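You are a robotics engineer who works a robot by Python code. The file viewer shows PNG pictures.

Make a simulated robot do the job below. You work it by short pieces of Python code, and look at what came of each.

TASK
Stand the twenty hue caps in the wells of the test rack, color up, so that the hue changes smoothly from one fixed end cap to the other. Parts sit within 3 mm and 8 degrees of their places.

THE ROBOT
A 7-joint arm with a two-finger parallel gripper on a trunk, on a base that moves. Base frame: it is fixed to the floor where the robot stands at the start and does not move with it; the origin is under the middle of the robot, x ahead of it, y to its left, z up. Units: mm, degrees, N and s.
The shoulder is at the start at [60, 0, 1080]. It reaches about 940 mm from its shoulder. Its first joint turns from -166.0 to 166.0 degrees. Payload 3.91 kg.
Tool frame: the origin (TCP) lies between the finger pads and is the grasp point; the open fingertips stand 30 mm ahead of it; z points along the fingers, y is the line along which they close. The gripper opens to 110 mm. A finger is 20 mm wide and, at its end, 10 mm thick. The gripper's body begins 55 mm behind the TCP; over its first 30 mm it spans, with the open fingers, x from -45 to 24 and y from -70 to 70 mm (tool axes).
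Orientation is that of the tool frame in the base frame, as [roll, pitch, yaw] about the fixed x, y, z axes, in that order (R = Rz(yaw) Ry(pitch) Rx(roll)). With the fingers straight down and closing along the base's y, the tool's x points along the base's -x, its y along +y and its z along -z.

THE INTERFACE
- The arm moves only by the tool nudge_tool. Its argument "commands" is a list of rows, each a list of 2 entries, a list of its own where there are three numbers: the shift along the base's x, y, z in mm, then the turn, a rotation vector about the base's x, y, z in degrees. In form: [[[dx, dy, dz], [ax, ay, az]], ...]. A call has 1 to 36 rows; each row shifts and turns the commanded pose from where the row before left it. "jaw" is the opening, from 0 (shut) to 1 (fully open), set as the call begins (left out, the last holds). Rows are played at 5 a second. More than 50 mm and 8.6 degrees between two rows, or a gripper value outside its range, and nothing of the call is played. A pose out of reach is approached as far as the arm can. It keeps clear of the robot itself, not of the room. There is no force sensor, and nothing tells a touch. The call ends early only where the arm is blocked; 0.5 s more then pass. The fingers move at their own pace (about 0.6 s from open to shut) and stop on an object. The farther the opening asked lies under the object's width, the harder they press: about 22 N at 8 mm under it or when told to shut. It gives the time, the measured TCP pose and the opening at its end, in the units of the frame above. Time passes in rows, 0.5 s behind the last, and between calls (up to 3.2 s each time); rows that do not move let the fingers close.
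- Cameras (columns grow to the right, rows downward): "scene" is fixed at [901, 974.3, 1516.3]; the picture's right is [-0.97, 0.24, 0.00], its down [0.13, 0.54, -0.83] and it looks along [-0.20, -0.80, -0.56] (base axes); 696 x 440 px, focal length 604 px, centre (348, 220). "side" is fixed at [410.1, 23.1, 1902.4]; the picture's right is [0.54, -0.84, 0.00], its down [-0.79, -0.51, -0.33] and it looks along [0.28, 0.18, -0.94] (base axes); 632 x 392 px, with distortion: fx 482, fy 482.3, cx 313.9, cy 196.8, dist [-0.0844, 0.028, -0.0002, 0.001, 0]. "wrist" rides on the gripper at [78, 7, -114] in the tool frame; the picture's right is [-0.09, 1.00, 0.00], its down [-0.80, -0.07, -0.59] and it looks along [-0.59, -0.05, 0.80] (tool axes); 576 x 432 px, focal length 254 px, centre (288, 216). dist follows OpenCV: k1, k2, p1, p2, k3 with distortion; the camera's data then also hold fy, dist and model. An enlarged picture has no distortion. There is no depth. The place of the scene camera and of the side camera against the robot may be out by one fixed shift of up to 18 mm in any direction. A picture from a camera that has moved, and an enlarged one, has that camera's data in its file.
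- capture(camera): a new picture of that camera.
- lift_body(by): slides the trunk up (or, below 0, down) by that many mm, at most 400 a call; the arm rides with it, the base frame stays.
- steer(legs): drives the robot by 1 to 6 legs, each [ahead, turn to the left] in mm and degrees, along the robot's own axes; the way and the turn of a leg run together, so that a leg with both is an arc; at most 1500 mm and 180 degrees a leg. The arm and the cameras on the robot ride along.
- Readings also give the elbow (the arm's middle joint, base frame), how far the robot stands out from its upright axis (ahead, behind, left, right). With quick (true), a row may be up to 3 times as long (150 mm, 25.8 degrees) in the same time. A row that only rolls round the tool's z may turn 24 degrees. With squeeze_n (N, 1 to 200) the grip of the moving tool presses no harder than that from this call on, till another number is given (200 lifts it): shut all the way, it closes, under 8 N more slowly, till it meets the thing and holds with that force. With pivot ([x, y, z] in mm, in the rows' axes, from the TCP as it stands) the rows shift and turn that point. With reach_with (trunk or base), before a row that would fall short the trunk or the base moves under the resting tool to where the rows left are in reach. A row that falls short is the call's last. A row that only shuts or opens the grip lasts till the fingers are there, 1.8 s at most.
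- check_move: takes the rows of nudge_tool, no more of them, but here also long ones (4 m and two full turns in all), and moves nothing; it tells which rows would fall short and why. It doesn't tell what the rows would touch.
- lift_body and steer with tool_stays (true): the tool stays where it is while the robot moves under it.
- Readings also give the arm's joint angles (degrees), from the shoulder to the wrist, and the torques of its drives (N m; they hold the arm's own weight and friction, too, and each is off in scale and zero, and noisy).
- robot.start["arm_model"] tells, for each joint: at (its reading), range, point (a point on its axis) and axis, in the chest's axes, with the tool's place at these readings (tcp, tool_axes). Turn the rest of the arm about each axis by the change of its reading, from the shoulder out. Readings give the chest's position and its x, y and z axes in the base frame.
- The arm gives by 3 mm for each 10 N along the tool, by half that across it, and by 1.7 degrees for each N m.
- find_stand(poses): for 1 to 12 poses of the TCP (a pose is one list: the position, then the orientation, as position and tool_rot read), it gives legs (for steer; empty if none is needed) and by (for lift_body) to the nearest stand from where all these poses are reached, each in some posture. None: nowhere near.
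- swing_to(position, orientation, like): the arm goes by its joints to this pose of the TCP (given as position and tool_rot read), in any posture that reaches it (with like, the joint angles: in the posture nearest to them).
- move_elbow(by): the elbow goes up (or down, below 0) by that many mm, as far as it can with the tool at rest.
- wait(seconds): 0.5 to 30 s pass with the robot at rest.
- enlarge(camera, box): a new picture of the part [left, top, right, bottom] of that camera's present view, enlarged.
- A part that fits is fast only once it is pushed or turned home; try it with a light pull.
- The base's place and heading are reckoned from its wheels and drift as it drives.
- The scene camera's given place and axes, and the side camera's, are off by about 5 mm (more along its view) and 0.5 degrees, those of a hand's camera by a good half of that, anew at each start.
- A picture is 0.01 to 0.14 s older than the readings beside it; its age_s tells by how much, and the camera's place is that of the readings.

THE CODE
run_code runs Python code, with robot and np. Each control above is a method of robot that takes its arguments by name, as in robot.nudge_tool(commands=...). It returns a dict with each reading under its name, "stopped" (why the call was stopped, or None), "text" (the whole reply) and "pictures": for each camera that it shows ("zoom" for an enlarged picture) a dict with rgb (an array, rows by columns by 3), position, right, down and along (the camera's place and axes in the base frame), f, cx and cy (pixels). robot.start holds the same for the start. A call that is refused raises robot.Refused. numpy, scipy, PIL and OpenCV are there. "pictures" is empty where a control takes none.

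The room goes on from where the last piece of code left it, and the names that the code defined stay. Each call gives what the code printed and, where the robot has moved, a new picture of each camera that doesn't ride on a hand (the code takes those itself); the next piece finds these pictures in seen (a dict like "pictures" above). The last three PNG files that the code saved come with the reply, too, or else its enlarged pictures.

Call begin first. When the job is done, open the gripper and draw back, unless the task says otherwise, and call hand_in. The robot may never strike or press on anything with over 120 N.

Request:
begin()

```text
The code runs in /workdir/runs/start0.
time: 0.0
position: [381.2, 84.9, 1198.0]
tool_rot: [-180.0, 0.0, 180.0]
finger_gap: 110.2
joint angles: [-22.5, -7.9, -6.8, 113.7, -1.0, 74.1, 16.0]
joint torques: [-0.09, -6.5, 0.17, -8.47, 0.04, 0.03, 0.0]
elbow: [50.1, -7.9, 1462.6]
trunk travel left (down, up): [-525.0, 85.0]
robot x, y, heading: [3.5, 1.7, -0.1]
stands out: [430.0, 250.0, 258.0, 258.0]
chest position: [0.7, -0.4, 1079.4]
chest axes: [[1.0, 0.0, 0.0], [0.0, 1.0, -0.0001], [0.0, 0.0001, 1.0]]
at 0 s; pictures: scene, side
```

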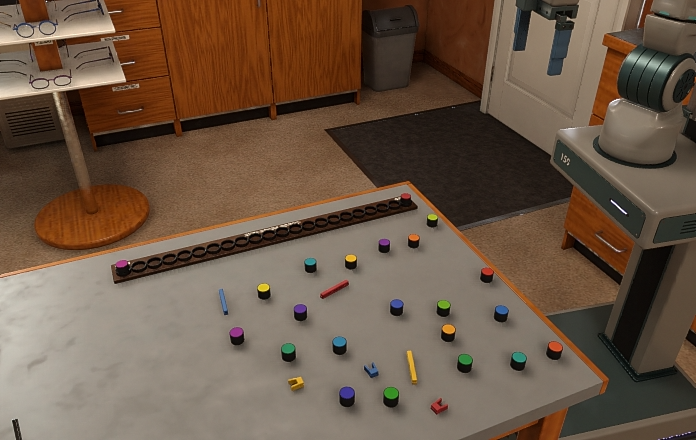

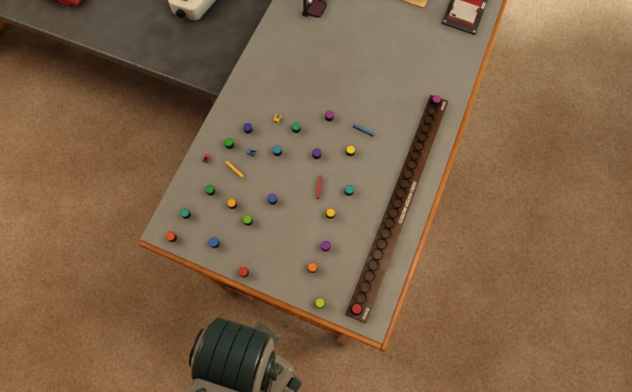

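```python
import json
from PIL import Image
print({k:(v if k!='pictures' else list(v.keys())) for k,v in robot.start.items() if k not in('text',)})
for k,v in robot.start['pictures'].items():
    print(k,{a:b for a,b in v.items() if a!='rgb'})
r=robot.enlarge(camera='side',box=[130,70,470,350])
z=r['pictures']['zoom']; print({a:b for a,b in z.items() if a!='rgb'}, z['rgb'].shape)
Image.fromarray(z['rgb']).save('a.png')
r=robot.enlarge(camera='scene',box=[90,170,610,440])
z=r['pictures']['zoom']; print({a:b for a,b in z.items() if a!='rgb'}, z['rgb'].shape)
Image.fromarray(z['rgb']).save('b.png')
r=robot.capture(camera='wrist')
z=r['pictures']['wrist']; print({a:b for a,b in z.items() if a!='rgb'}, z['rgb'].shape)
Image.fromarray(z['rgb']).save('c.png')
print(r['text'])
```

```text
{'stopped': None, 'time': 0.0, 'position': [381.2, 84.9, 1198.0], 'tool_rot': [-180.0, 0.0, 180.0], 'finger_gap': 110.2, 'joint angles': [-22.5, -7.9, -6.8, 113.7, -1.0, 74.1, 16.0], 'joint torques': [-0.09, -6.5, 0.17, -8.47, 0.04, 0.03, 0.0], 'elbow': [50.1, -7.9, 1462.6], 'trunk travel left (down, up)': [-525.0, 85.0], 'robot x, y, heading': [3.5, 1.7, -0.1], 'stands out': [430.0, 250.0, 258.0, 258.0], 'chest position': [0.7, -0.4, 1079.4], 'chest axes': [[1.0, 0.0, 0.0], [0.0, 1.0, -0.0001], [0.0, 0.0001, 1.0]], 'pictures': ['scene', 'wrist', 'side'], 'arm_model': {'at': [-22.52, -7.89, -6.82, 113.73, -0.97, 74.1, 16.03], 'range': [[-164.0, 164.0], [-84.0, 118.0], [-147.0, 147.0], [2.0, 147.0], [-164.0, 164.0], [-115.0, 115.0], [-172.0, 172.0]], 'point': [[60.0, -0.1, -159.9], [60.0, -0.1, 0.1], [45.5, -6.1, 113.0], [47.9, -10.0, 381.6], [161.5, 22.0, 387.3], [381.5, 85.2, 322.1], [381.5, 85.2, 252.1]], 'axis': [[0.0, 0.0001, -1.0], [-0.383, 0.9237, 0.0001], [-0.1267, -0.0526, 0.9905], [-0.2716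, 0.9623, 0.0164], [0.9244, 0.2656, -0.2739], [-0.2761, 0.9611, 0.0002], [0.0, 0.0002, -1.0]], 'slides': [False, False, False, False, False, False, False], 'tcp': [381.5, 85.2, 117.1], 'tool_axes': [[-1.0, 0.0, 0.0], [0.0, 1.0, 0.0002], [0.0, 0.0002, -1.0]]}}
scene {'position': array([ 901. ,  974.3, 1516.3]), 'right': array([-0.9709,  0.2394,  0.    ]), 'down': array([ 0.1343,  0.5445, -0.828 ]), 'along': array([-0.1983, -0.8039, -0.5608]), 'f': 604.4, 'cx': 348.0, 'cy': 220.0, 'age_s': 0.094}
wrist {'position': array([ 302.5,   91.2, 1311.3]), 'right': array([8.840e-02, 9.961e-01, 6.000e-04]), 'down': array([ 0.8009, -0.0715,  0.5946]), 'along': array([ 0.5923, -0.0521, -0.8041]), 'f': 254.1, 'cx': 288.0, 'cy': 216.0, 'age_s': 0.105}
side {'position': array([ 410.1,   23.1, 1902.4]), 'right': array([ 0.5433, -0.8396,  0.    ]), 'down': array([-0.793 , -0.5131, -0.3285]), 'along': array([ 0.2758,  0.1785, -0.9445]), 'f': 482.0, 'cx': 313.9, 'cy': 196.8, 'fy': 482.3, 'dist': array([-0.0844,  0.028 , -0.0002,  0.001 ,  0.    ]), 'model': 'radial', 'age_s': 0.089}
{'position': array([ 410.1,   23.1, 1902.4]), 'right': array([ 0.5433, -0.8396,  0.    ]), 'down': array([-0.793 , -0.5131, -0.3285]), 'along': array([ 0.2758,  0.1785, -0.9445]), 'f': 657.6, 'cx': 335.9, 'cy': 175.9, 'age_s': 0.089} (389, 632, 3)
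{'position': array([ 901. ,  974.3, 1516.3]), 'right': array([-0.9709,  0.2394,  0.    ]), 'down': array([ 0.1343,  0.5445, -0.828 ]), 'along': array([-0.1983, -0.8039, -0.5608]), 'f': 809.0, 'cx': 345.3, 'cy': 145.5, 'age_s': 0.094} (440, 696, 3)
{'position': array([ 302.5,   91.2, 1311.3]), 'right': array([8.840e-02, 9.961e-01, 6.000e-04]), 'down': array([ 0.8009, -0.0715,  0.5946]), 'along': array([ 0.5923, -0.0521, -0.8041]), 'f': 254.1, 'cx': 288.0, 'cy': 216.0, 'age_s': 0.105} (432, 576, 3)
taken
at 0 s; pictures: a.png, b.png, c.png
```

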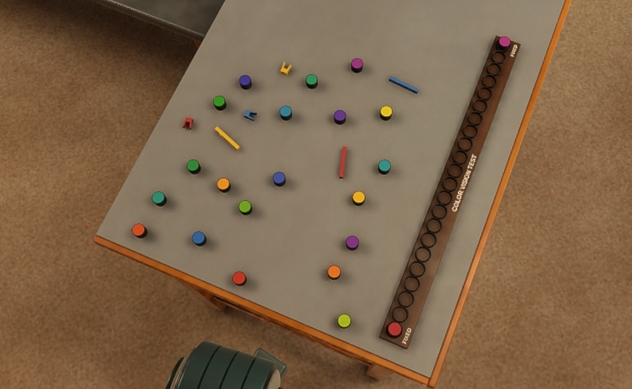

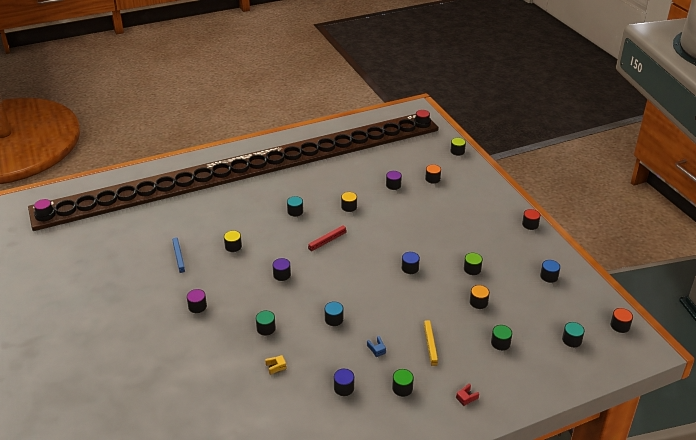

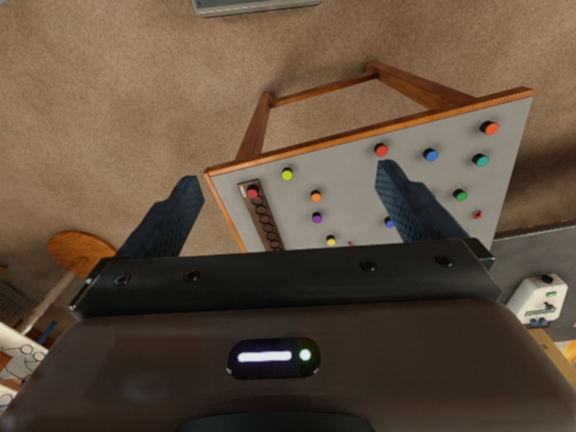

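```python
import cv2
def zoom(cam,box,name=None,scale=1):
    r=robot.enlarge(camera=cam,box=box)
    z=r['pictures']['zoom']
    if name:
        im=Image.fromarray(z['rgb'])
        if scale!=1: im=im.resize((int(im.width*scale),int(im.height*scale)),Image.LANCZOS)
        im.save(name)
    return z
z1=zoom('scene',[100,225,220,300],'a.png',1.5)
z2=zoom('scene',[330,180,450,255],'b.png',1.5)
z3=zoom('side',[300,255,410,325],'c.png',1.5)
```

```text
at 0 s; pictures: a.png, b.png, c.png
```

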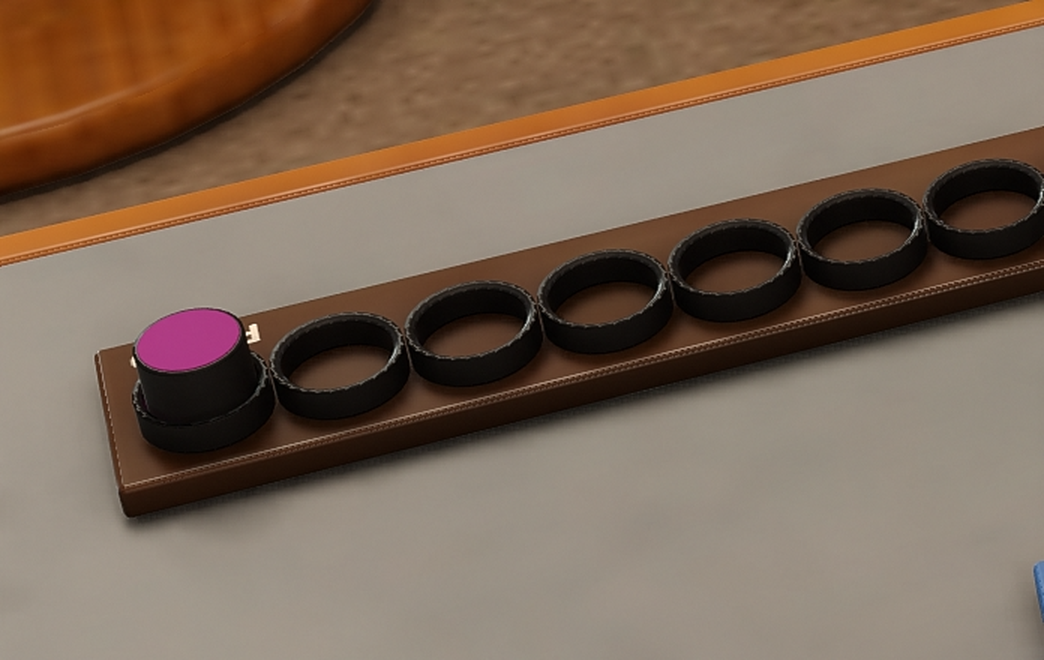

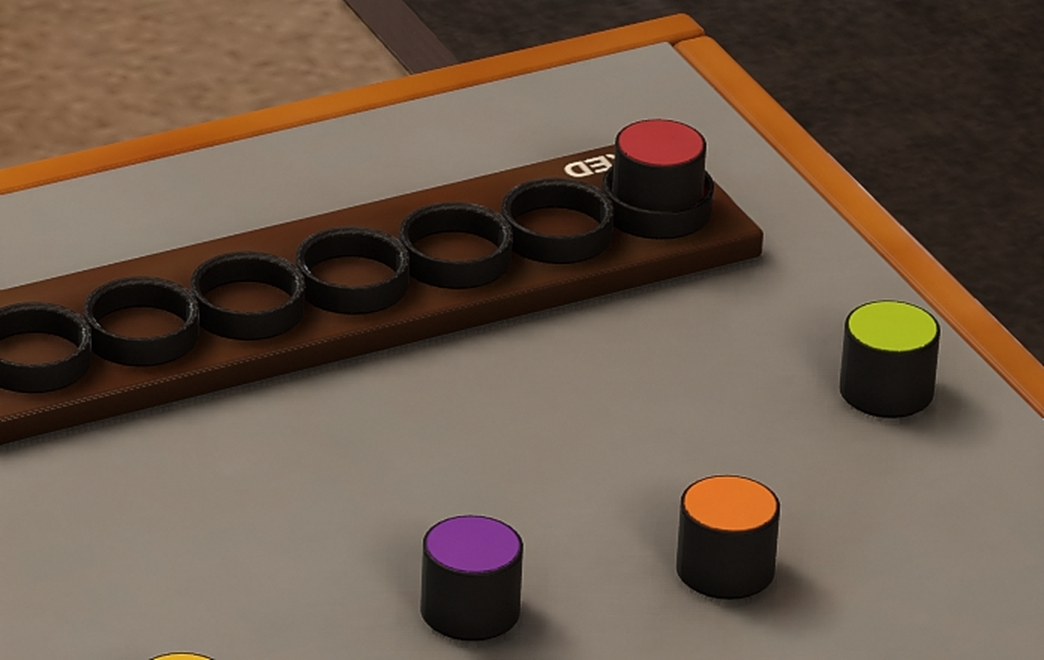

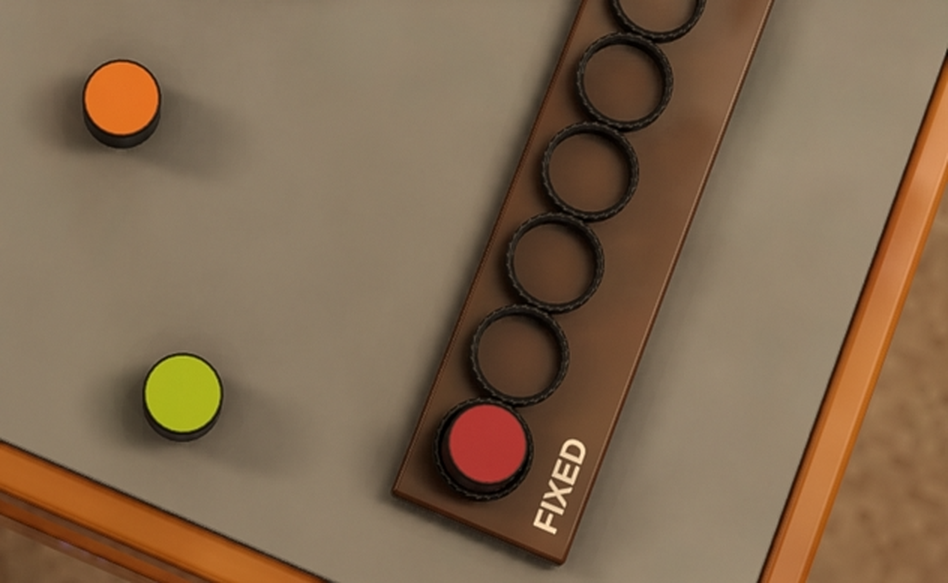

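```python
from scipy import ndimage as ndi
from scipy.optimize import least_squares
from scipy.spatial.transform import Rotation as Rot
np.set_printoptions(precision=2,suppress=True,linewidth=160)
def ray(c,u,v):
    x=(u-c['cx'])/c['f']; y=(v-c['cy'])/c.get('fy',c['f'])
    if 'dist' in c:
        p=cv2.undistortPoints(np.array([[[x,y]]],float),np.eye(3),np.array(c['dist']))[0,0]; x,y=p
    d=c['along']+x*c['right']+y*c['down']; return d/np.linalg.norm(d)
def proj(c,P):
    P=np.asarray(P,float); d=P-c['position']
    z=d@c['along']; x=d@c['right']/z; y=d@c['down']/z
    if 'dist' in c:
        k1,k2,p1,p2,k3=c['dist']; r2=x*x+y*y; s=1+k1*r2+k2*r2*r2+k3*r2**3
        x,y=x*s+2*p1*x*y+p2*(r2+2*x*x), y*s+p1*(r2+2*y*y)+2*p2*x*y
    return np.stack([c['cx']+c['f']*x,c['cy']+c.get('fy',c['f'])*y],-1)
def onz(c,u,v,z):
    d=ray(c,u,v); return c['position']+d*(z-c['position'][2])/d[2]
def tri(rays):
    A=np.zeros((3,3));b=np.zeros(3)
    for p,d in rays:
        M=np.eye(3)-np.outer(d,d);A+=M;b+=M@p
    X=np.linalg.solve(A,b)
    return X,[np.linalg.norm(np.cross(X-p,d)) for p,d in rays]
S0=robot.start['pictures']['scene']; D0=robot.start['pictures']['side']
# name: scene px, side px
px={'Fred':((406,197),(357,309)),'Fmag':((122,265),(436,99)),
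'lime':((432,218),(320,303)),'orange':((414,238),(312,267)),'purple':((384,243),(326,246)),'amber':((351,259),(331,213)),
'cyan':((310,262),(349,190)),'yellow':((264,288),(351,150)),'violet':((300,309),(317,153)),'magenta':((237,332),(329,115)),
'seagreen':((288,348),(296,127)),'skyblue':((339,341),(277,150)),'indigo':((347,392),(248,127)),'green':((391,392),(229,143)),
'royal':((397,304),(272,199)),'ygreen':((444,305),(247,219)),'orange2':((448,329),(232,203)),'green2':((465,359),(210,190)),
'teal':((518,357),(185,213)),'redor':((555,346),(171,236)),'blue':((501,310),(214,242)),'red':((487,271),(244,272))}
def topblob(z,u,v):
    rgb=z['rgb'].astype(float); 
    sm=cv2.GaussianBlur(rgb,(0,0),1.0)
    c=np.median(sm[int(v)-4:int(v)+5,int(u)-4:int(u)+5].reshape(-1,3),0)
    d=np.linalg.norm(sm-c,axis=2)
    m=d<0.45*np.linalg.norm(c-25)
    sat=(sm.max(2)-sm.min(2))
    m&=sat>0.45*(c.max()-c.min())
    lab,n=ndi.label(m); m=ndi.binary_fill_holes(lab==lab[int(v),int(u)])
    cs,_=cv2.findContours(m.astype(np.uint8),cv2.RETR_EXTERNAL,cv2.CHAIN_APPROX_NONE)
    e=cv2.fitEllipse(max(cs,key=len))
    col=np.median(rgb[ndi.binary_erosion(m,iterations=6)],0)
    return e,col,m
meas={}
tiles=[]
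for k,(a,b) in px.items():
    o={}
    for cam,p,C,w,h in (('scene',a,S0,58,37),('side',b,D0,53,33)):
        z=zoom(cam,[p[0]-w,p[1]-h,p[0]+w,p[1]+h])
        P=C['position']+ray(C,*p)*1000
        u,v=proj(z,P)
        e,col,m=topblob(z,u,v)
        o[cam]=dict(d=ray(z,*e[0]),e=e,col=col,f=z['f'],z=z)
    X,err=tri([(S0['position'],o['scene']['d']),(D0['position'],o['side']['d'])])
    o['X']=X; meas[k]=o
    dia=[max(o[c]['e'][1])/o[c]['f']*((X-C['position'])@C['along']) for c,C in (('scene',S0),('side',D0))]
    print(k,X,np.round(err,1),np.round(dia,1),o['scene']['col'],o['side']['col'])
```

```text
Fred [546.99   8.29 882.49] [2.8 2.8] [19.1 19.2] [172.  56.  54.] [173.  54.  47.]
Fmag [1080.23  102.5   883.61] [0.7 0.7] [20.2 18.8] [174.  59. 130.] [176.  58. 117.]
lime [516.79  79.99 873.55] [2.8 2.8] [19.2 19. ] [170. 182.  32.] [171. 177.  28.]
orange [572.64 134.34 873.18] [2.4 2.4] [19.1 18.7] [222. 115.  39.] [225. 112.  34.]
purple [628.95 135.74 873.44] [2.1 2.1] [18.9 18.7] [128.  56. 141.] [129.  54. 127.]
amber [698.43 167.01 873.32] [1.6 1.6] [18.9 18.8] [231. 175.  35.] [234. 172.  31.]
cyan [768.47 160.16 873.64] [1.4 1.4] [19.  18.7] [ 52. 145. 148.] [ 53. 142. 133.]
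yellow [855.06 209.42 873.63] [1. 1.] [19.2 18.7] [224. 196.  32.] [226. 192.  28.]
violet [805.79 272.43 872.81] [1. 1.] [19.  18.6] [100.  57. 148.] [101.  56. 133.]
magenta [906.91 300.87 873.01] [0.6 0.6] [19.4 18.7] [152.  55. 138.] [154.  54. 123.]
seagreen [837.24 351.12 872.07] [0.7 0.7] [19.  18.7] [ 51. 143.  97.] [ 52. 139.  87.]
skyblue [762.2  355.18 871.65] [1. 1.] [18.9 18.7] [ 53. 130. 162.] [ 54. 126. 145.]
indigo [773.39 448.7  870.96] [0.6 0.6] [19.  18.8] [ 67.  57. 153.] [ 68.  55. 137.]
green [716.1  463.06 870.55] [0.8 0.8] [19.1 18.9] [ 55. 149.  36.] [ 56. 145.  31.]
royal [655.81 296.53 871.83] [1.5 1.5] [19.  18.7] [ 67.  83. 161.] [ 68.  81. 145.]
ygreen [584.48 315.32 871.35] [1.8 1.8] [19.2 18.9] [112. 165.  34.] [113. 161.  30.]
orange2 [597.13 368.25 870.87] [1.6 1.6] [19.4 19.1] [225. 145.  36.] [227. 142.  31.]
green2 [596.29 430.35 870.21] [1.4 1.4] [19.5 19.1] [ 49. 137.  61.] [ 50. 133.  54.]
teal [520.04 444.48 869.75] [1.7 1.7] [20.  19.2] [ 48. 142. 122.] [ 49. 138. 109.]
redor [459.08 437.89 869.49] [1.9 1.9] [20.4 19.5] [200.  78.  37.] [202.  76.  32.]
blue [501.05 348.04 870.59] [2.1 2.1] [19.6 19.1] [ 53.  99. 160.] [ 54.  96. 144.]
red [477.92 257.84 872.76] [8.3 8.3] [162.2  19.1] [167.  88.  27.] [189.  53.  33.]
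at 0 s; pictures: 049_zoom.png, 050_zoom.png, 051_zoom.png
```

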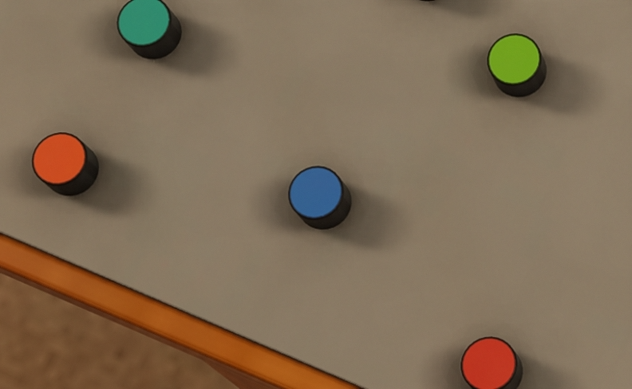

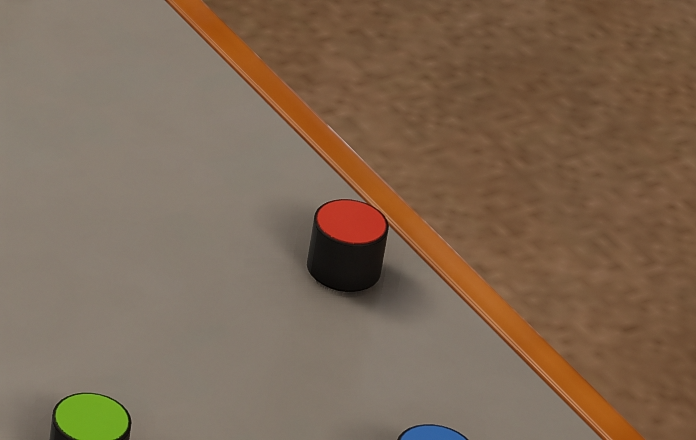

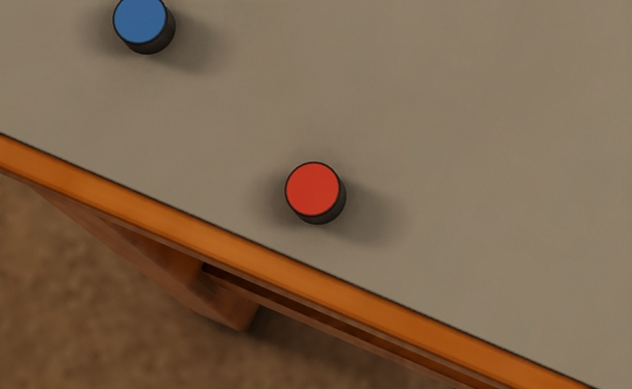

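```python
import colorsys
def topblob(z,u,v,thr=0.45,er=6):
    rgb=z['rgb'].astype(float); 
    sm=cv2.GaussianBlur(rgb,(0,0),0.8)
    c=np.median(sm[int(v)-3:int(v)+4,int(u)-3:int(u)+4].reshape(-1,3),0)
    d=np.linalg.norm(sm-c,axis=2)
    m=d<thr*np.linalg.norm(c-25)
    sat=(sm.max(2)-sm.min(2))
    m&=sat>0.45*(c.max()-c.min())
    lab,n=ndi.label(m); m=ndi.binary_fill_holes(lab==lab[int(v),int(u)])
    cs,_=cv2.findContours(m.astype(np.uint8),cv2.RETR_EXTERNAL,cv2.CHAIN_APPROX_NONE)
    e=cv2.fitEllipse(max(cs,key=len))
    col=np.median(rgb[ndi.binary_erosion(m,iterations=er)],0)
    return e,col,m
z=meas['red']['scene']['z']
e,col,m=topblob(z,351,221,0.22)
meas['red']['scene'].update(d=ray(z,*e[0]),e=e,col=col)
meas['red']['X'],err=tri([(S0['position'],meas['red']['scene']['d']),(D0['position'],meas['red']['side']['d'])])
print(e,col,meas['red']['X'],err)
hs={k:[colorsys.rgb_to_hsv(*(o[c]['col']/255))[0]*360 for c in('scene','side')] for k,o in meas.items()}
order=sorted(hs,key=lambda k:(hs[k][0]-hs['Fred'][0])%360)
for k in order: print(k,np.round(hs[k],1),meas[k]['X'])
sw=np.zeros((120,44*22,3),np.uint8)
for i,k in enumerate(order):
    sw[:60,i*44:(i+1)*44]=meas[k]['scene']['col']; sw[60:,i*44:(i+1)*44]=meas[k]['side']['col']
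Image.fromarray(sw).save('a.png')
print(robot.check_move(commands=[[[0,0,-280],[0,0,0]],[[699,18,0],[0,0,0]]])['text'])
print(robot.find_stand(poses=[[1080,102,890,180,0,180],[547,8,890,180,0,180],[459,438,880,180,0,180],[773,449,880,180,0,180]]))
```

```text
((350.95501708984375, 221.08209228515625), (39.50541687011719, 67.1129379272461), 100.12036895751953) [187.  55.  37.] [483.13 255.18 871.46] [np.float64(2.4405976754274126), np.float64(2.4405976754274743)]
Fred [1.  3.3] [546.99   8.29 882.49]
red [7.2 7.7] [483.13 255.18 871.46]
redor [15.1 15.5] [459.08 437.89 869.49]
orange [24.9 24.5] [572.64 134.34 873.18]
orange2 [34.6 34. ] [597.13 368.25 870.87]
amber [42.9 41.7] [698.43 167.01 873.32]
yellow [51.3 49.7] [855.06 209.42 873.63]
lime [64.8 62.4] [516.79  79.99 873.55]
ygreen [84.3 82. ] [584.48 315.32 871.35]
green [109.9 106.8] [716.1  463.06 870.55]
green2 [128.2 122.9] [596.29 430.35 870.21]
seagreen [150.  144.1] [837.24 351.12 872.07]
teal [167.2 160.4] [520.04 444.48 869.75]
cyan [181.9 173.9] [768.47 160.16 873.64]
skyblue [197.6 192.5] [762.2  355.18 871.65]
blue [214.2 212. ] [501.05 348.04 870.59]
royal [229.8 229.9] [655.81 296.53 871.83]
indigo [246.2 249.5] [773.39 448.7  870.96]
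violet [268.4 275.1] [805.79 272.43 872.81]
purple [290.8 301.6] [628.95 135.74 873.44]
magenta [308.7 318.6] [906.91 300.87 873.01]
Fmag [323. 330.] [1080.23  102.5   883.61]
would fall short: row 2 (row 2: the arm is stretched; short by 294.0 mm and 0.0 degrees; no clear posture reaches the last pose from here; it does with the base 450.0 mm ahead and 0.0 to the left; with reach_with the robot looks for a place from which the rows are in reach)
{'stopped': None, 'text': 'legs: [[0.0, -10.3], [838.5, 0.0], [0.0, 100.3]]\nby: -200.0', 'legs': [[0.0, -10.3], [838.5, 0.0], [0.0, 100.3]], 'by': -200.0, 'pictures': {}}
at 0 s; pictures: scene, side, a.png
```

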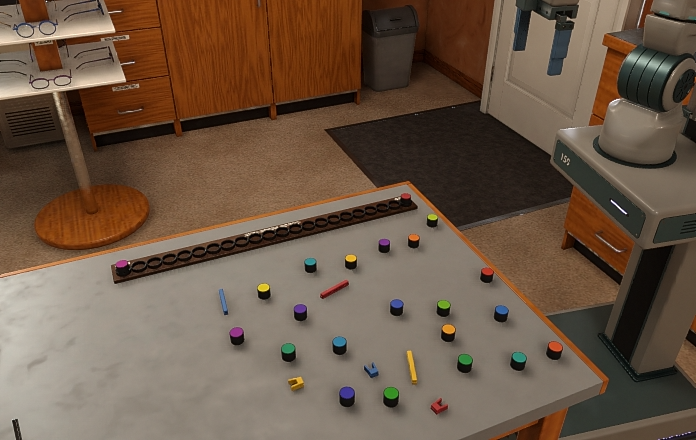

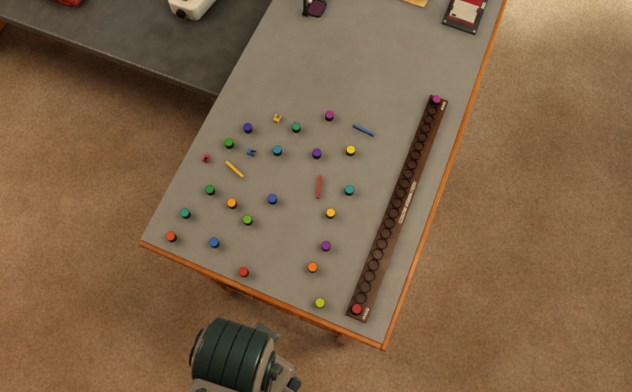

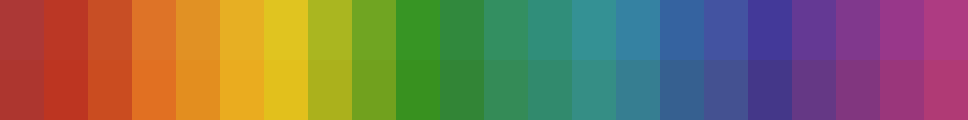

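```python
zt=853
for n,p in dict(c_near_right=(385,350),c_near_left=(140,243),far_right=(507,0),far_left=(272,0)).items(): print(n,onz(D0,*p,zt))
for n,p in dict(stand_base_c=(93,212),stand_base_r=(150,208),stand_base_front=(90,247),mat1=(325,129),mat2=(480,101),mat3=(440,222),cab=(180,135),cab2=(360,103),bin=(390,90),base_front=(548,315)).items(): print(n,onz(S0,*p,0))
for zz in (900,1000,1100,1200): print(zz,onz(S0,125,81,zz),onz(S0,0,98,zz),onz(S0,112,32,zz))
print(onz(S0,90,210,30))
z=zoom('scene',[480,60,696,440],'a.png',1.5)
z=zoom('side',[130,240,420,392],'b.png',1.5)
```

```text
c_near_right [512.29 -87.97 853.  ]
c_near_left [410.47 491.2  853.  ]
far_right [1489.94   86.23  853.  ]
far_left [1131.75  626.71  853.  ]
stand_base_c [ 1478.88 -1541.04     0.  ]
stand_base_r [ 1227.17 -1513.51     0.  ]
stand_base_front [ 1464.48 -1262.32     0.  ]
mat1 [  269.73 -2137.3      0.  ]
mat2 [ -764.   -2299.48     0.  ]
mat3 [  -29.01 -1085.83     0.  ]
cab [ 1080.78 -2257.28     0.  ]
cab2 [  -21.14 -2450.22     0.  ]
bin [ -266.44 -2608.9      0.  ]
base_front [-192.9  -428.21    0.  ]
900 [1115.72 -718.72  900.  ] [1423.29 -672.1   900.  ] [ 1183.56 -1193.68   900.  ]
1000 [1080.88 -444.02 1000.  ] [1338.54 -404.96 1000.  ] [1137.71 -841.9  1000.  ]
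1100 [1046.04 -169.31 1100.  ] [1253.8  -137.82 1100.  ] [1091.86 -490.13 1100.  ]
1200 [1011.2  105.4 1200. ] [1169.05  129.33 1200.  ] [1046.02 -138.36 1200.  ]
[ 1482.17 -1511.74    30.  ]
at 0 s; pictures: a.png, b.png
```

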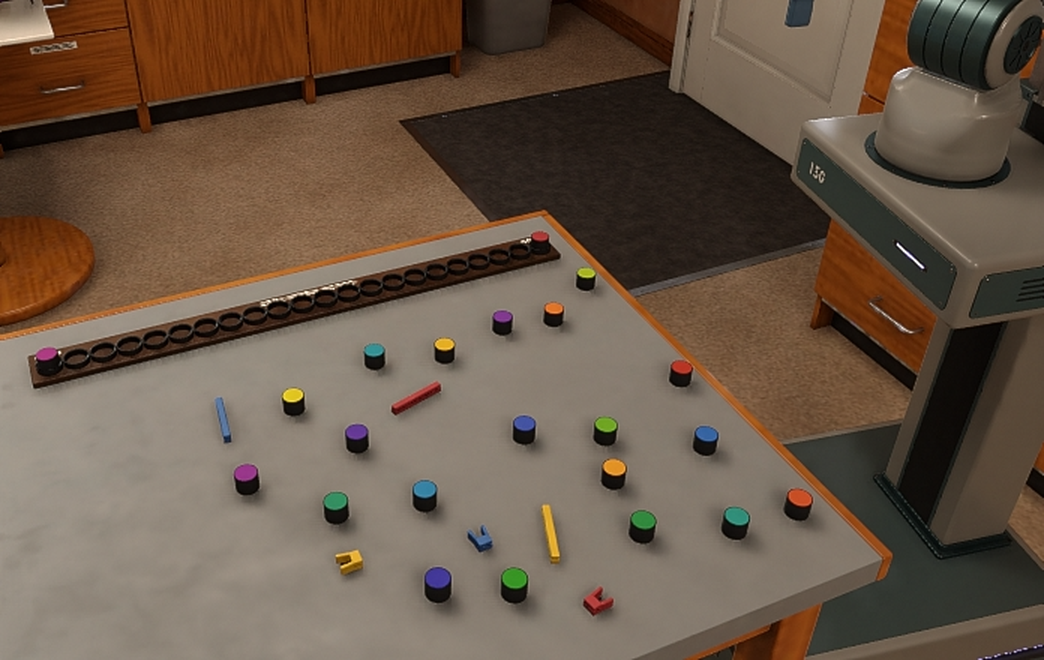

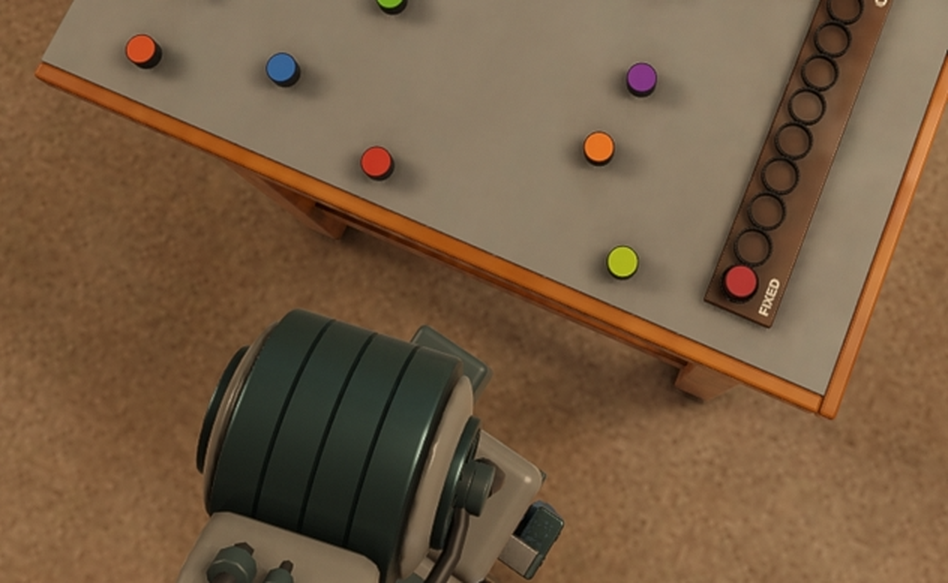

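```python
th=np.radians(10.0); U=np.array([np.cos(th),np.sin(th),0]); V=np.array([-np.sin(th),np.cos(th),0]); O=np.array([512,-88,0.])
def uv(P): d=np.asarray(P)-O; return np.array([d@U,d@V,d[2]])
W0=robot.start['pictures']['wrist']
zs=zoom('side',[130,240,420,392])
sc=1/1.5
for n,p in dict(legR_floor_out=(678,392),legR_floor2=(700,400),legL_floor=(335,238)).items(): print(n,uv(onz(zs,p[0]*sc,p[1]*sc,0)))
for n,p in dict(legR=(268,92),legL=(372,62),base=(200,17),base2=(320,4)).items(): print(n,onz(W0,*p,0),uv(onz(W0,*p,0)),onz(W0,*p,250))
for n,p in dict(chest1=(558,128),chest2=(672,222)).items(): print(n,onz(S0,*p,920),onz(S0,*p,880))
z=zoom('wrist',[160,0,460,200],'a.png',1.5)
z=zoom('scene',[480,0,620,90],'b.png',1.3)
```

```text
legR_floor_out [21.36 74.57  0.  ]
legR_floor2 [23.08 47.26  0.  ]
legL_floor [ 25.26 527.69   0.  ]
legR [535.57 -23.37   0.  ] [34.44 59.56  0.  ] [491.14  -1.53 250.  ]
legL [455.82 452.2    0.  ] [ 38.48 541.75   0.  ] [426.59 383.38 250.  ]
base [ 234.82 -260.97    0.  ] [-303.   -122.21    0.  ] [ 247.73 -193.83  250.  ]
base2 [237.17 225.34   0.  ] [-216.24  356.31    0.  ] [249.63 199.77 250.  ]
chest1 [ 138.3  -127.88  920.  ] [  87.14 -201.81  880.  ]
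chest2 [140.92 261.37 920.  ] [ 89.93 213.55 880.  ]
at 0 s; pictures: a.png, b.png
```

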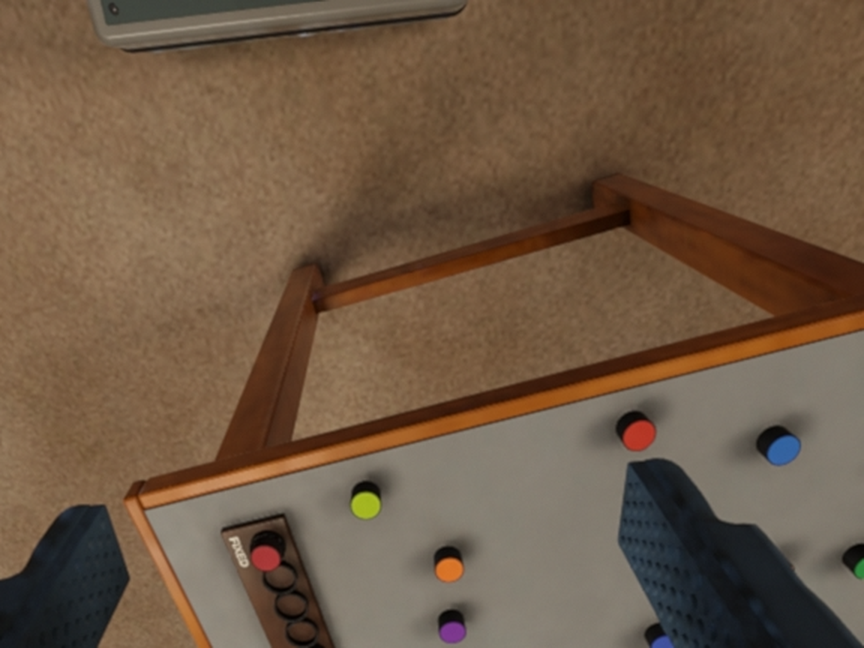

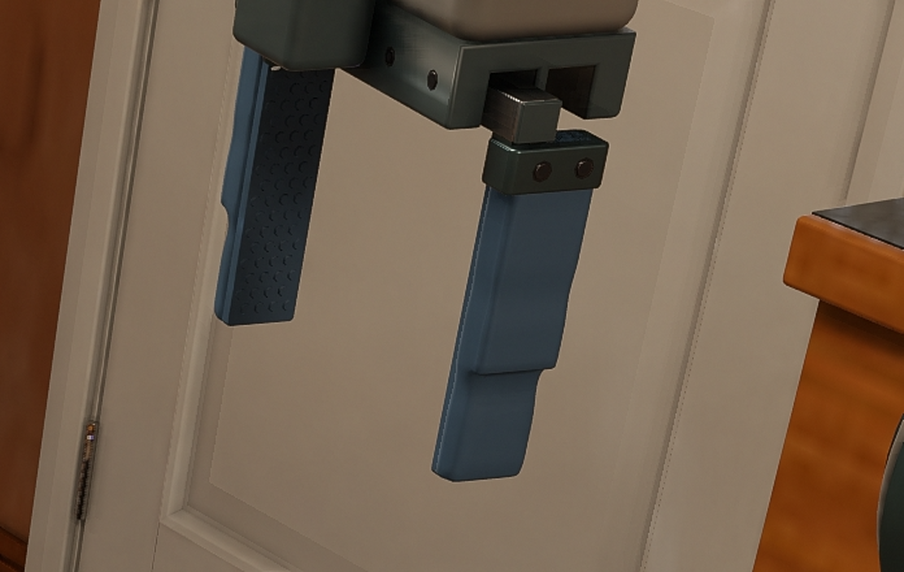

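```python
r=robot.steer(legs=[[100,0],[0,10.1],[118,0]])
print(r['text'])
print(uv([r['robot x, y, heading'][0],r['robot x, y, heading'][1],0]))
w=robot.capture(camera='wrist')['pictures']['wrist']; Image.fromarray(w['rgb']).save('a.png')
```

```text
time: 3.1
position: [579.2, 171.8, 1197.0]
tool_rot: [179.9, 0.0, -170.0]
finger_gap: 110.2
joint angles: [-22.5, -7.9, -6.8, 113.7, -1.0, 74.1, 16.0]
joint torques: [-0.18, -6.69, 0.16, -8.35, 0.02, -0.01, 0.01]
elbow: [268.4, 18.3, 1459.9]
trunk travel left (down, up): [-525.0, 85.0]
robot x, y, heading: [220.8, 20.5, 10.1]
stands out: [429.0, 250.0, 258.0, 258.0]
chest position: [217.7, 21.1, 1081.0]
chest axes: [[0.985, 0.1728, 0.0003], [-0.1728, 0.985, -0.0001], [-0.0003, 0.0, 1.0]]
[-267.94  157.42    0.  ]
at 3 s; pictures: scene, side, a.png
```

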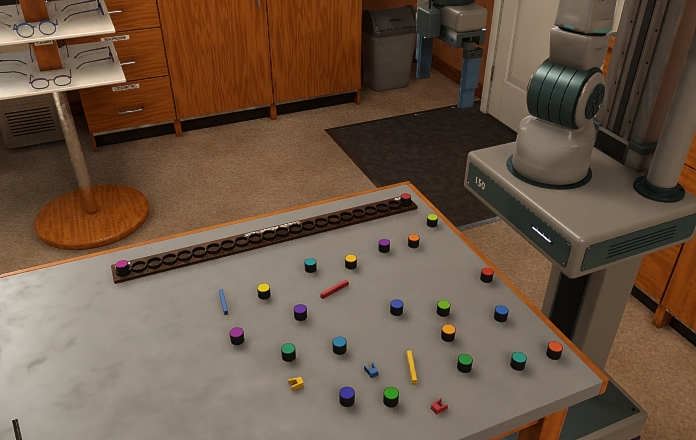

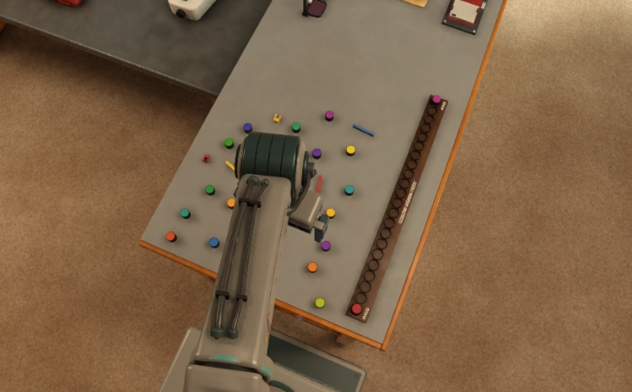

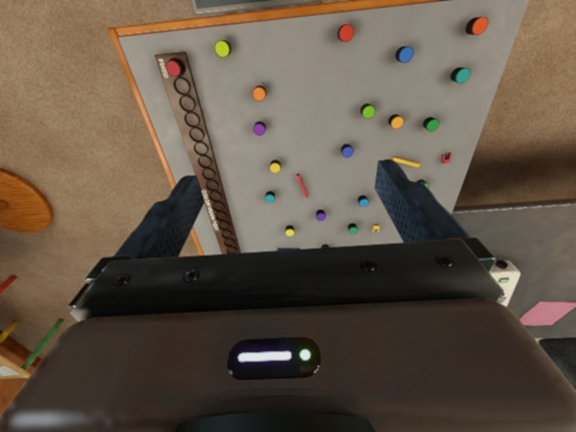

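```python
st={}
def upd(r):
    st['r']=r; st['p']=np.array(r['position'],float); st['R']=Rot.from_euler('xyz',r['tool_rot'],degrees=True); st['gap']=r['finger_gap']
    if r.get('stopped'): print('STOPPED',r['stopped'])
    return r
upd(r)
def Rdown(yaw=10.,tilt=0.,roll=0.):
    # yaw: heading of the tool's -x ; tilt>0 leans fingers toward that heading
    return Rot.from_euler('z',yaw,degrees=True)*Rot.from_euler('y',-tilt,degrees=True)*Rot.from_euler('x',roll,degrees=True)*Rot.from_euler('y',180,degrees=True)
def rows_to(p0,R0,p,R,step=40,astep=7.5):
    d=np.asarray(p,float)-p0; rv=(R*R0.inv()).as_rotvec(degrees=True)
    n=max(1,int(np.ceil(max(np.linalg.norm(d)/step,np.linalg.norm(rv)/astep))))
    return [[(d/n).tolist(),(rv/n).tolist()] for _ in range(n)]
def goto(p,R=None,jaw=None,step=40,via=(),settle=1,**kw):
    R=st['R'] if R is None else R
    rows=[];p0,R0=st['p'],st['R']
    for q in via:
        qp,qR,qs=q
        rows+=rows_to(p0,R0,qp,qR,qs); p0,R0=np.asarray(qp,float),qR
    rows+=rows_to(p0,R0,p,R,step)+[[[0,0,0],[0,0,0]]]*settle
    while rows:
        a=dict(commands=rows[:36],**kw); rows=rows[36:]
        if jaw is not None: a['jaw']=jaw
        r=upd(robot.nudge_tool(**a))
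        if r['stopped']: break
    return r
def perr(p,R): return st['p']-np.asarray(p), (st['R']*R.inv()).as_rotvec(degrees=True)
def XY(u,v,z): return O+U*u+V*v+np.array([0,0,z])
def wcap(name=None,box=None,scale=1):
    if box is None: w=robot.capture(camera='wrist')['pictures']['wrist']
    else: w=robot.enlarge(camera='wrist',box=[float(b) for b in box])['pictures']['zoom']
    if name:
        im=Image.fromarray(w['rgb'])
        if scale!=1: im=im.resize((int(im.width*scale),int(im.height*scale)),Image.LANCZOS)
        im.save(name)
    return w
print(Rdown().as_euler('xyz',degrees=True))
p=XY(220,230,1030); r=goto(p,Rdown()); print(r['text']); print(perr(p,Rdown()))
w=wcap('a.png',scale=1.5); print({a:b for a,b in w.items() if a!='rgb'})
r=upd(robot.wait(seconds=1)); print(r['position'],r['tool_rot'])
w=wcap(); print({a:b for a,b in w.items() if a!='rgb'})
print(st['R'].inv().apply(w['position']-st['p']))
```

```text
[-180.    0. -170.]
time: 4.7
position: [690.2, 176.5, 1029.6]
tool_rot: [179.9, 0.0, -170.0]
finger_gap: 110.2
joint angles: [-17.3, 16.9, -9.2, 113.5, 3.5, 49.8, 6.2]
joint torques: [-0.34, -14.26, -0.38, -7.12, 0.04, -0.04, 0.01]
elbow: [410.0, 91.5, 1430.2]
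joints allow a turn about the tool's z of: [220.0, -240.0]
trunk travel left (down, up): [-525.0, 85.0]
robot x, y, heading: [220.8, 20.6, 10.1]
stands out: [541.0, 250.0, 258.0, 258.0]
chest position: [218.5, 20.6, 1079.6]
chest axes: [[0.985, 0.1728, -0.0003], [-0.1728, 0.985, -0.0001], [0.0003, 0.0002, 1.0]]
(array([ 1.48, -0.21, -0.4 ]), array([ 0.1 ,  0.02, -0.  ]))
{'position': array([ 609.4,  170.3, 1144.9]), 'right': array([-0.09,  1.  ,  0.  ]), 'down': array([0.8 , 0.07, 0.59]), 'along': array([ 0.59,  0.05, -0.8 ]), 'f': 254.1, 'cx': 288.0, 'cy': 216.0, 'age_s': 0.088}
[689.7, 176.2, 1029.8] [179.9, 0.0, -170.1]
{'position': array([ 610.1,  168.5, 1145.2]), 'right': array([-0.09,  1.  , -0.  ]), 'down': array([0.8 , 0.07, 0.59]), 'along': array([ 0.59,  0.05, -0.8 ]), 'f': 254.1, 'cx': 288.0, 'cy': 216.0, 'age_s': 0.086}
[  79.74    6.3  -115.39]
at 6 s; pictures: scene, side, a.png
```

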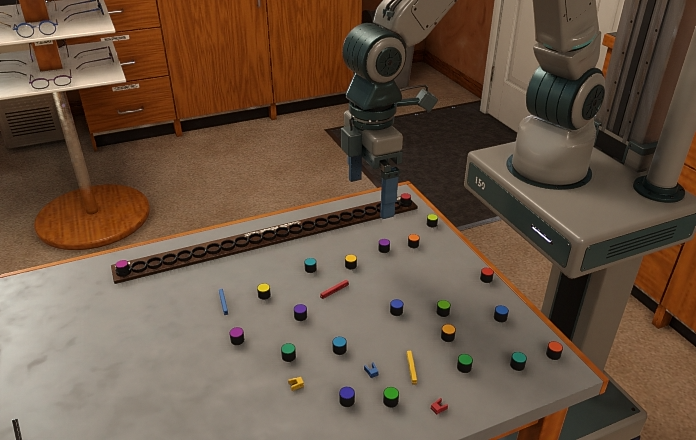

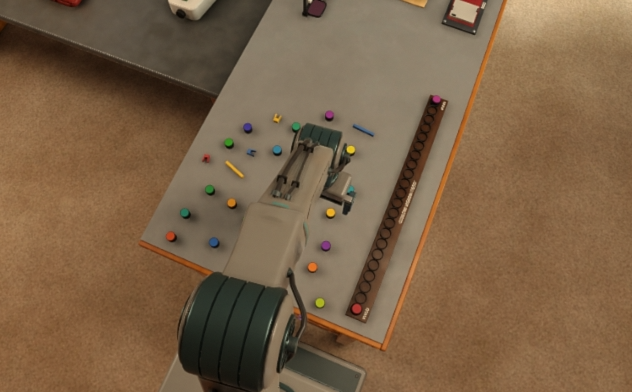

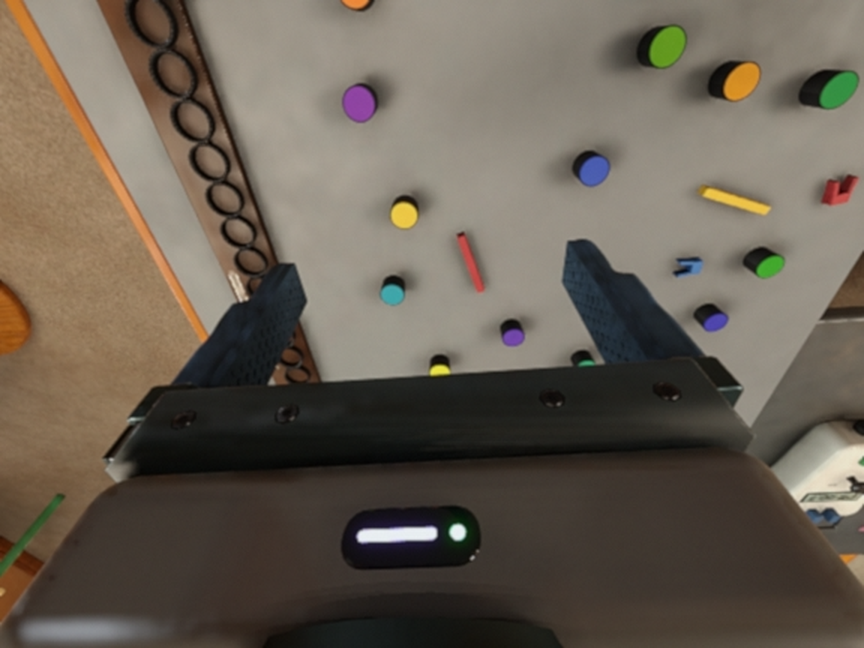

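```python
np.set_printoptions(precision=3)
for i in range(8):
    r=upd(robot.wait(seconds=0.5))
    z=wcap(box=[240-48,68-36,240+48,68+36])
    e,col,m=topblob(z,288,216)
    print(r['time'],r['position'],r['tool_rot'],r['joint angles'],z['position'],z['along'],np.round(e[0],2),z['cx'],z['cy'],z['f'])
```

```text
6.2 [689.7, 176.2, 1029.8] [179.9, 0.0, -170.0] [-17.3, 16.9, -9.2, 113.6, 3.5, 49.8, 6.2] [ 610.1  168.6 1145.2] [ 0.592  0.05  -0.804] [282.34 225.7 ] 576.0 1104.0 1524.6
6.7 [689.7, 176.2, 1029.8] [179.9, 0.0, -170.1] [-17.3, 16.9, -9.2, 113.6, 3.5, 49.8, 6.2] [ 610.1  168.5 1145.2] [ 0.592  0.05  -0.804] [282.46 225.79] 576.0 1104.0 1524.6
7.2 [689.0, 176.2, 1030.9] [179.9, 0.0, -170.1] [-17.3, 16.9, -9.2, 113.6, 3.5, 49.8, 6.2] [ 610.1  168.6 1145.2] [ 0.592  0.05  -0.804] [282.4  225.78] 576.0 1104.0 1524.6
7.7 [689.0, 176.2, 1030.9] [179.9, 0.0, -170.1] [-17.3, 16.9, -9.2, 113.6, 3.5, 49.8, 6.2] [ 610.1  168.5 1145.2] [ 0.592  0.05  -0.804] [282.44 225.76] 576.0 1104.0 1524.6
8.2 [689.0, 176.2, 1030.9] [179.9, 0.0, -170.1] [-17.3, 16.9, -9.2, 113.6, 3.5, 49.8, 6.2] [ 610.1  168.5 1145.2] [ 0.592  0.05  -0.804] [282.44 225.78] 576.0 1104.0 1524.6
8.7 [689.0, 176.2, 1030.9] [179.9, 0.0, -170.1] [-17.3, 16.9, -9.2, 113.6, 3.5, 49.8, 6.2] [ 610.1  168.5 1145.2] [ 0.592  0.05  -0.804] [282.37 225.81] 576.0 1104.0 1524.6
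9.2 [689.1, 176.2, 1030.9] [179.9, 0.0, -170.1] [-17.3, 16.9, -9.2, 113.6, 3.5, 49.8, 6.2] [ 610.1  168.5 1145.2] [ 0.592  0.05  -0.804] [282.45 225.75] 576.0 1104.0 1524.6
9.7 [689.0, 176.2, 1030.9] [179.9, 0.0, -170.0] [-17.3, 16.9, -9.2, 113.6, 3.5, 49.8, 6.2] [ 610.1  168.6 1145.2] [ 0.592  0.05  -0.804] [282.39 225.75] 576.0 1104.0 1524.6
at 10 s; pictures: scene, side, 079_zoom.png, 081_zoom.png, 083_zoom.png
```

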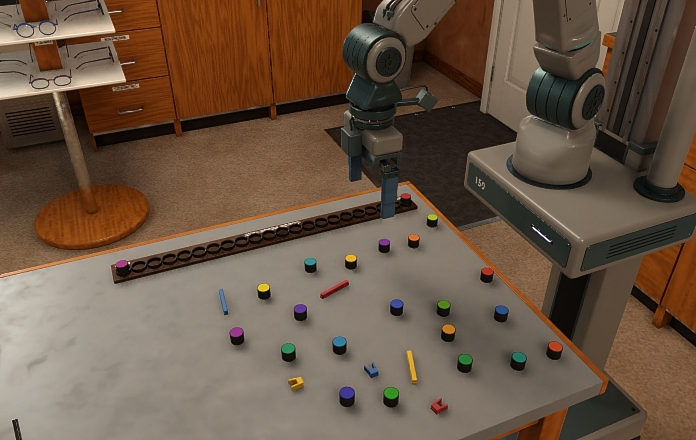

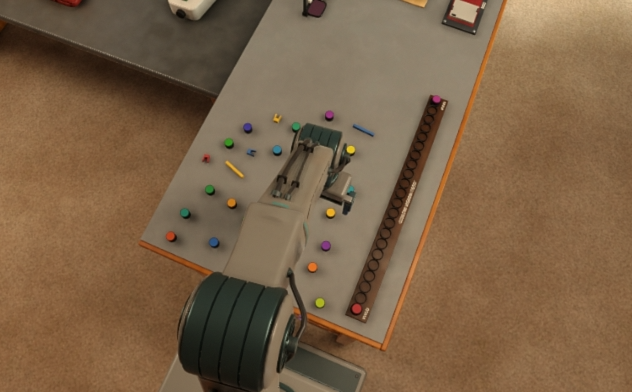

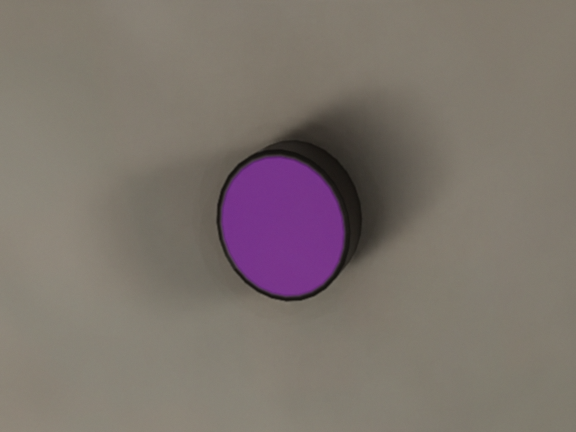

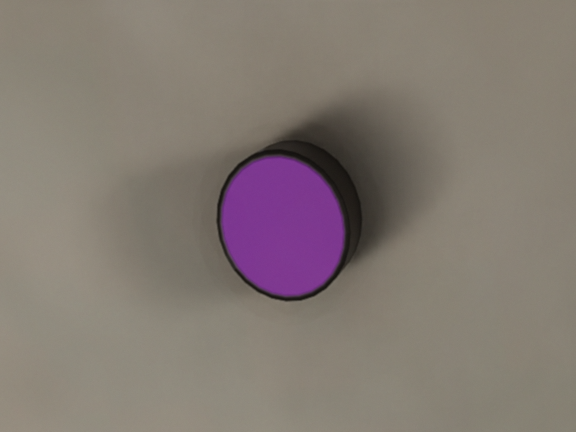

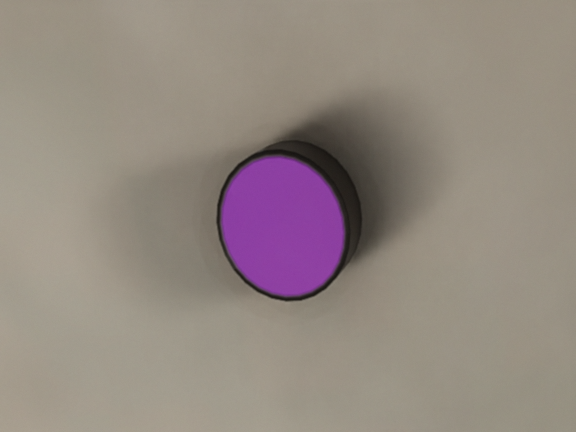

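```python
def rays(c,uvs):
    uvs=np.asarray(uvs,float)
    x=(uvs[:,0]-c['cx'])/c['f']; y=(uvs[:,1]-c['cy'])/c['f']
    return c['along'][None]+x[:,None]*c['right'][None]+y[:,None]*c['down'][None]
def onzs(c,uvs,z):
    d=rays(c,uvs); return c['position']+d*((z-c['position'][2])/d[:,2])[:,None]
def fitcirc(P):
    A=np.c_[2*P[:,:2],np.ones(len(P))]; s=np.linalg.lstsq(A,(P[:,:2]**2).sum(1),rcond=None)[0]
    r=np.sqrt(max(s[2]+s[0]**2+s[1]**2,1e-9)); return s[:2],r,np.linalg.norm(P[:,:2]-s[:2],axis=1)-r
def sample(img,uvs):
    return np.stack([ndi.map_coordinates(img[...,k],[uvs[...,1]-0.5,uvs[...,0]-0.5],order=1,mode='nearest') for k in range(img.shape[2])],-1)
def hue(c): return colorsys.rgb_to_hsv(*(np.asarray(c)/255))[0]*360
def disc(z,X,search=6.,h=None):
    """centre of the coloured disc near X on the plane z=X[2]"""
    img=z['rgb'].astype(np.float32); H,W=img.shape[:2]
    g=np.arange(-search-11,search+11.01,0.25); gx,gy=np.meshgrid(g,g)
    P=np.stack([X[0]+gx,X[1]+gy,np.full_like(gx,X[2])],-1)
    rect=sample(cv2.GaussianBlur(img,(0,0),0.8),proj(z,P))
    sat=rect.max(2)-rect.min(2)
    if h is not None:
        hh=cv2.cvtColor((rect/255).astype(np.float32),cv2.COLOR_RGB2HSV)[...,0]
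        sat=sat*(np.abs((hh-h+180)%360-180)<16)
    k=(np.hypot(*np.meshgrid(np.arange(-36,37),np.arange(-36,37)))<=36).astype(np.float32)
    sc=cv2.filter2D(sat.astype(np.float32),-1,k/k.sum()); sc[np.hypot(gx,gy)>search]=0
    i=np.unravel_index(sc.argmax(),sc.shape); c=P[i][:2].copy()
    if sc.max()<25: return None
    a=np.linspace(0,2*np.pi,90,endpoint=False); rr=np.arange(5,12.5,0.05)
    for it in range(2):
        Q=np.stack([c[0]+np.cos(a)[:,None]*rr,c[1]+np.sin(a)[:,None]*rr,np.full((len(a),len(rr)),X[2])],-1)
        q=proj(z,Q); pr=sample(cv2.GaussianBlur(img,(0,0),0.6),q)
        col=np.median(pr[:,:20].reshape(-1,3),0)
        ch=col-col.mean(); ch/=np.linalg.norm(ch)
        val=pr[...,col.argmax()]; lev=0.5*(col.max()+30)
        val=np.minimum(val,(pr@ch)/(col@ch)*col.max()*1.6)
        pts=[]
        for j in range(len(a)):
            b=np.nonzero(val[j]<lev)[0]
            if len(b)==0 or b[0]==0: continue
            b=b[0]; t=(val[j,b-1]-lev)/(val[j,b-1]-val[j,b]+1e-9); r_=rr[b-1]+t*0.05
            if not(1<q[j,b,0]<W-1 and 1<q[j,b,1]<H-1): continue
            pts.append([c[0]+np.cos(a[j])*r_,c[1]+np.sin(a[j])*r_])
        if len(pts)<60: return None
        pts=np.array(pts); c,rad,res=fitcirc(pts)
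    return dict(X=np.array([c[0],c[1],X[2]]),r=rad,rms=res.std(),n=len(pts),col=col)
def boxat(w,X,half=48,W=576,H=432):
    u,v=proj(w,X); hh=half*H/W
    u=np.clip(u,half,W-half); v=np.clip(v,hh,H-hh)
    return [u-half,v-hh,u+half,v+hh]
L={k:o['X'].copy() for k,o in meas.items()}
views=[]
def view(names=None,search=10,show=False):
    w=wcap(); obs={}
    for k in (names or L):
        X=L[k]
        if (X-w['position'])@w['along']<50: continue
        u,v=proj(w,X)
        if not(12<u<564 and 12<v<240): continue
        dist=(X-w['position'])@w['along']
        z=wcap(box=boxat(w,X,max(48,254*36/dist)))
        d=disc(z,X,search,hs[k][0])
        if d is None or d['rms']>0.2 or d['n']<88: continue
        dv=d['X']-z['position']
        obs[k]=dict(xy=np.array([dv@z['right'],dv@z['down']])/(dv@z['along']),r=d['r'],dist=np.linalg.norm(dv),X=d['X'])
        if show: print(k,d['X']-X,round(d['r'],2),round(d['rms'],3))
    v=dict(p=st['p'].copy(),R=st['R'],cp=w['position'],cR=np.c_[w['right'],w['down'],w['along']],obs=obs)
    return v
v=view(show=True); views.append(v)
wcap('a.png')
```

```text
at 10 s; pictures: a.png
```

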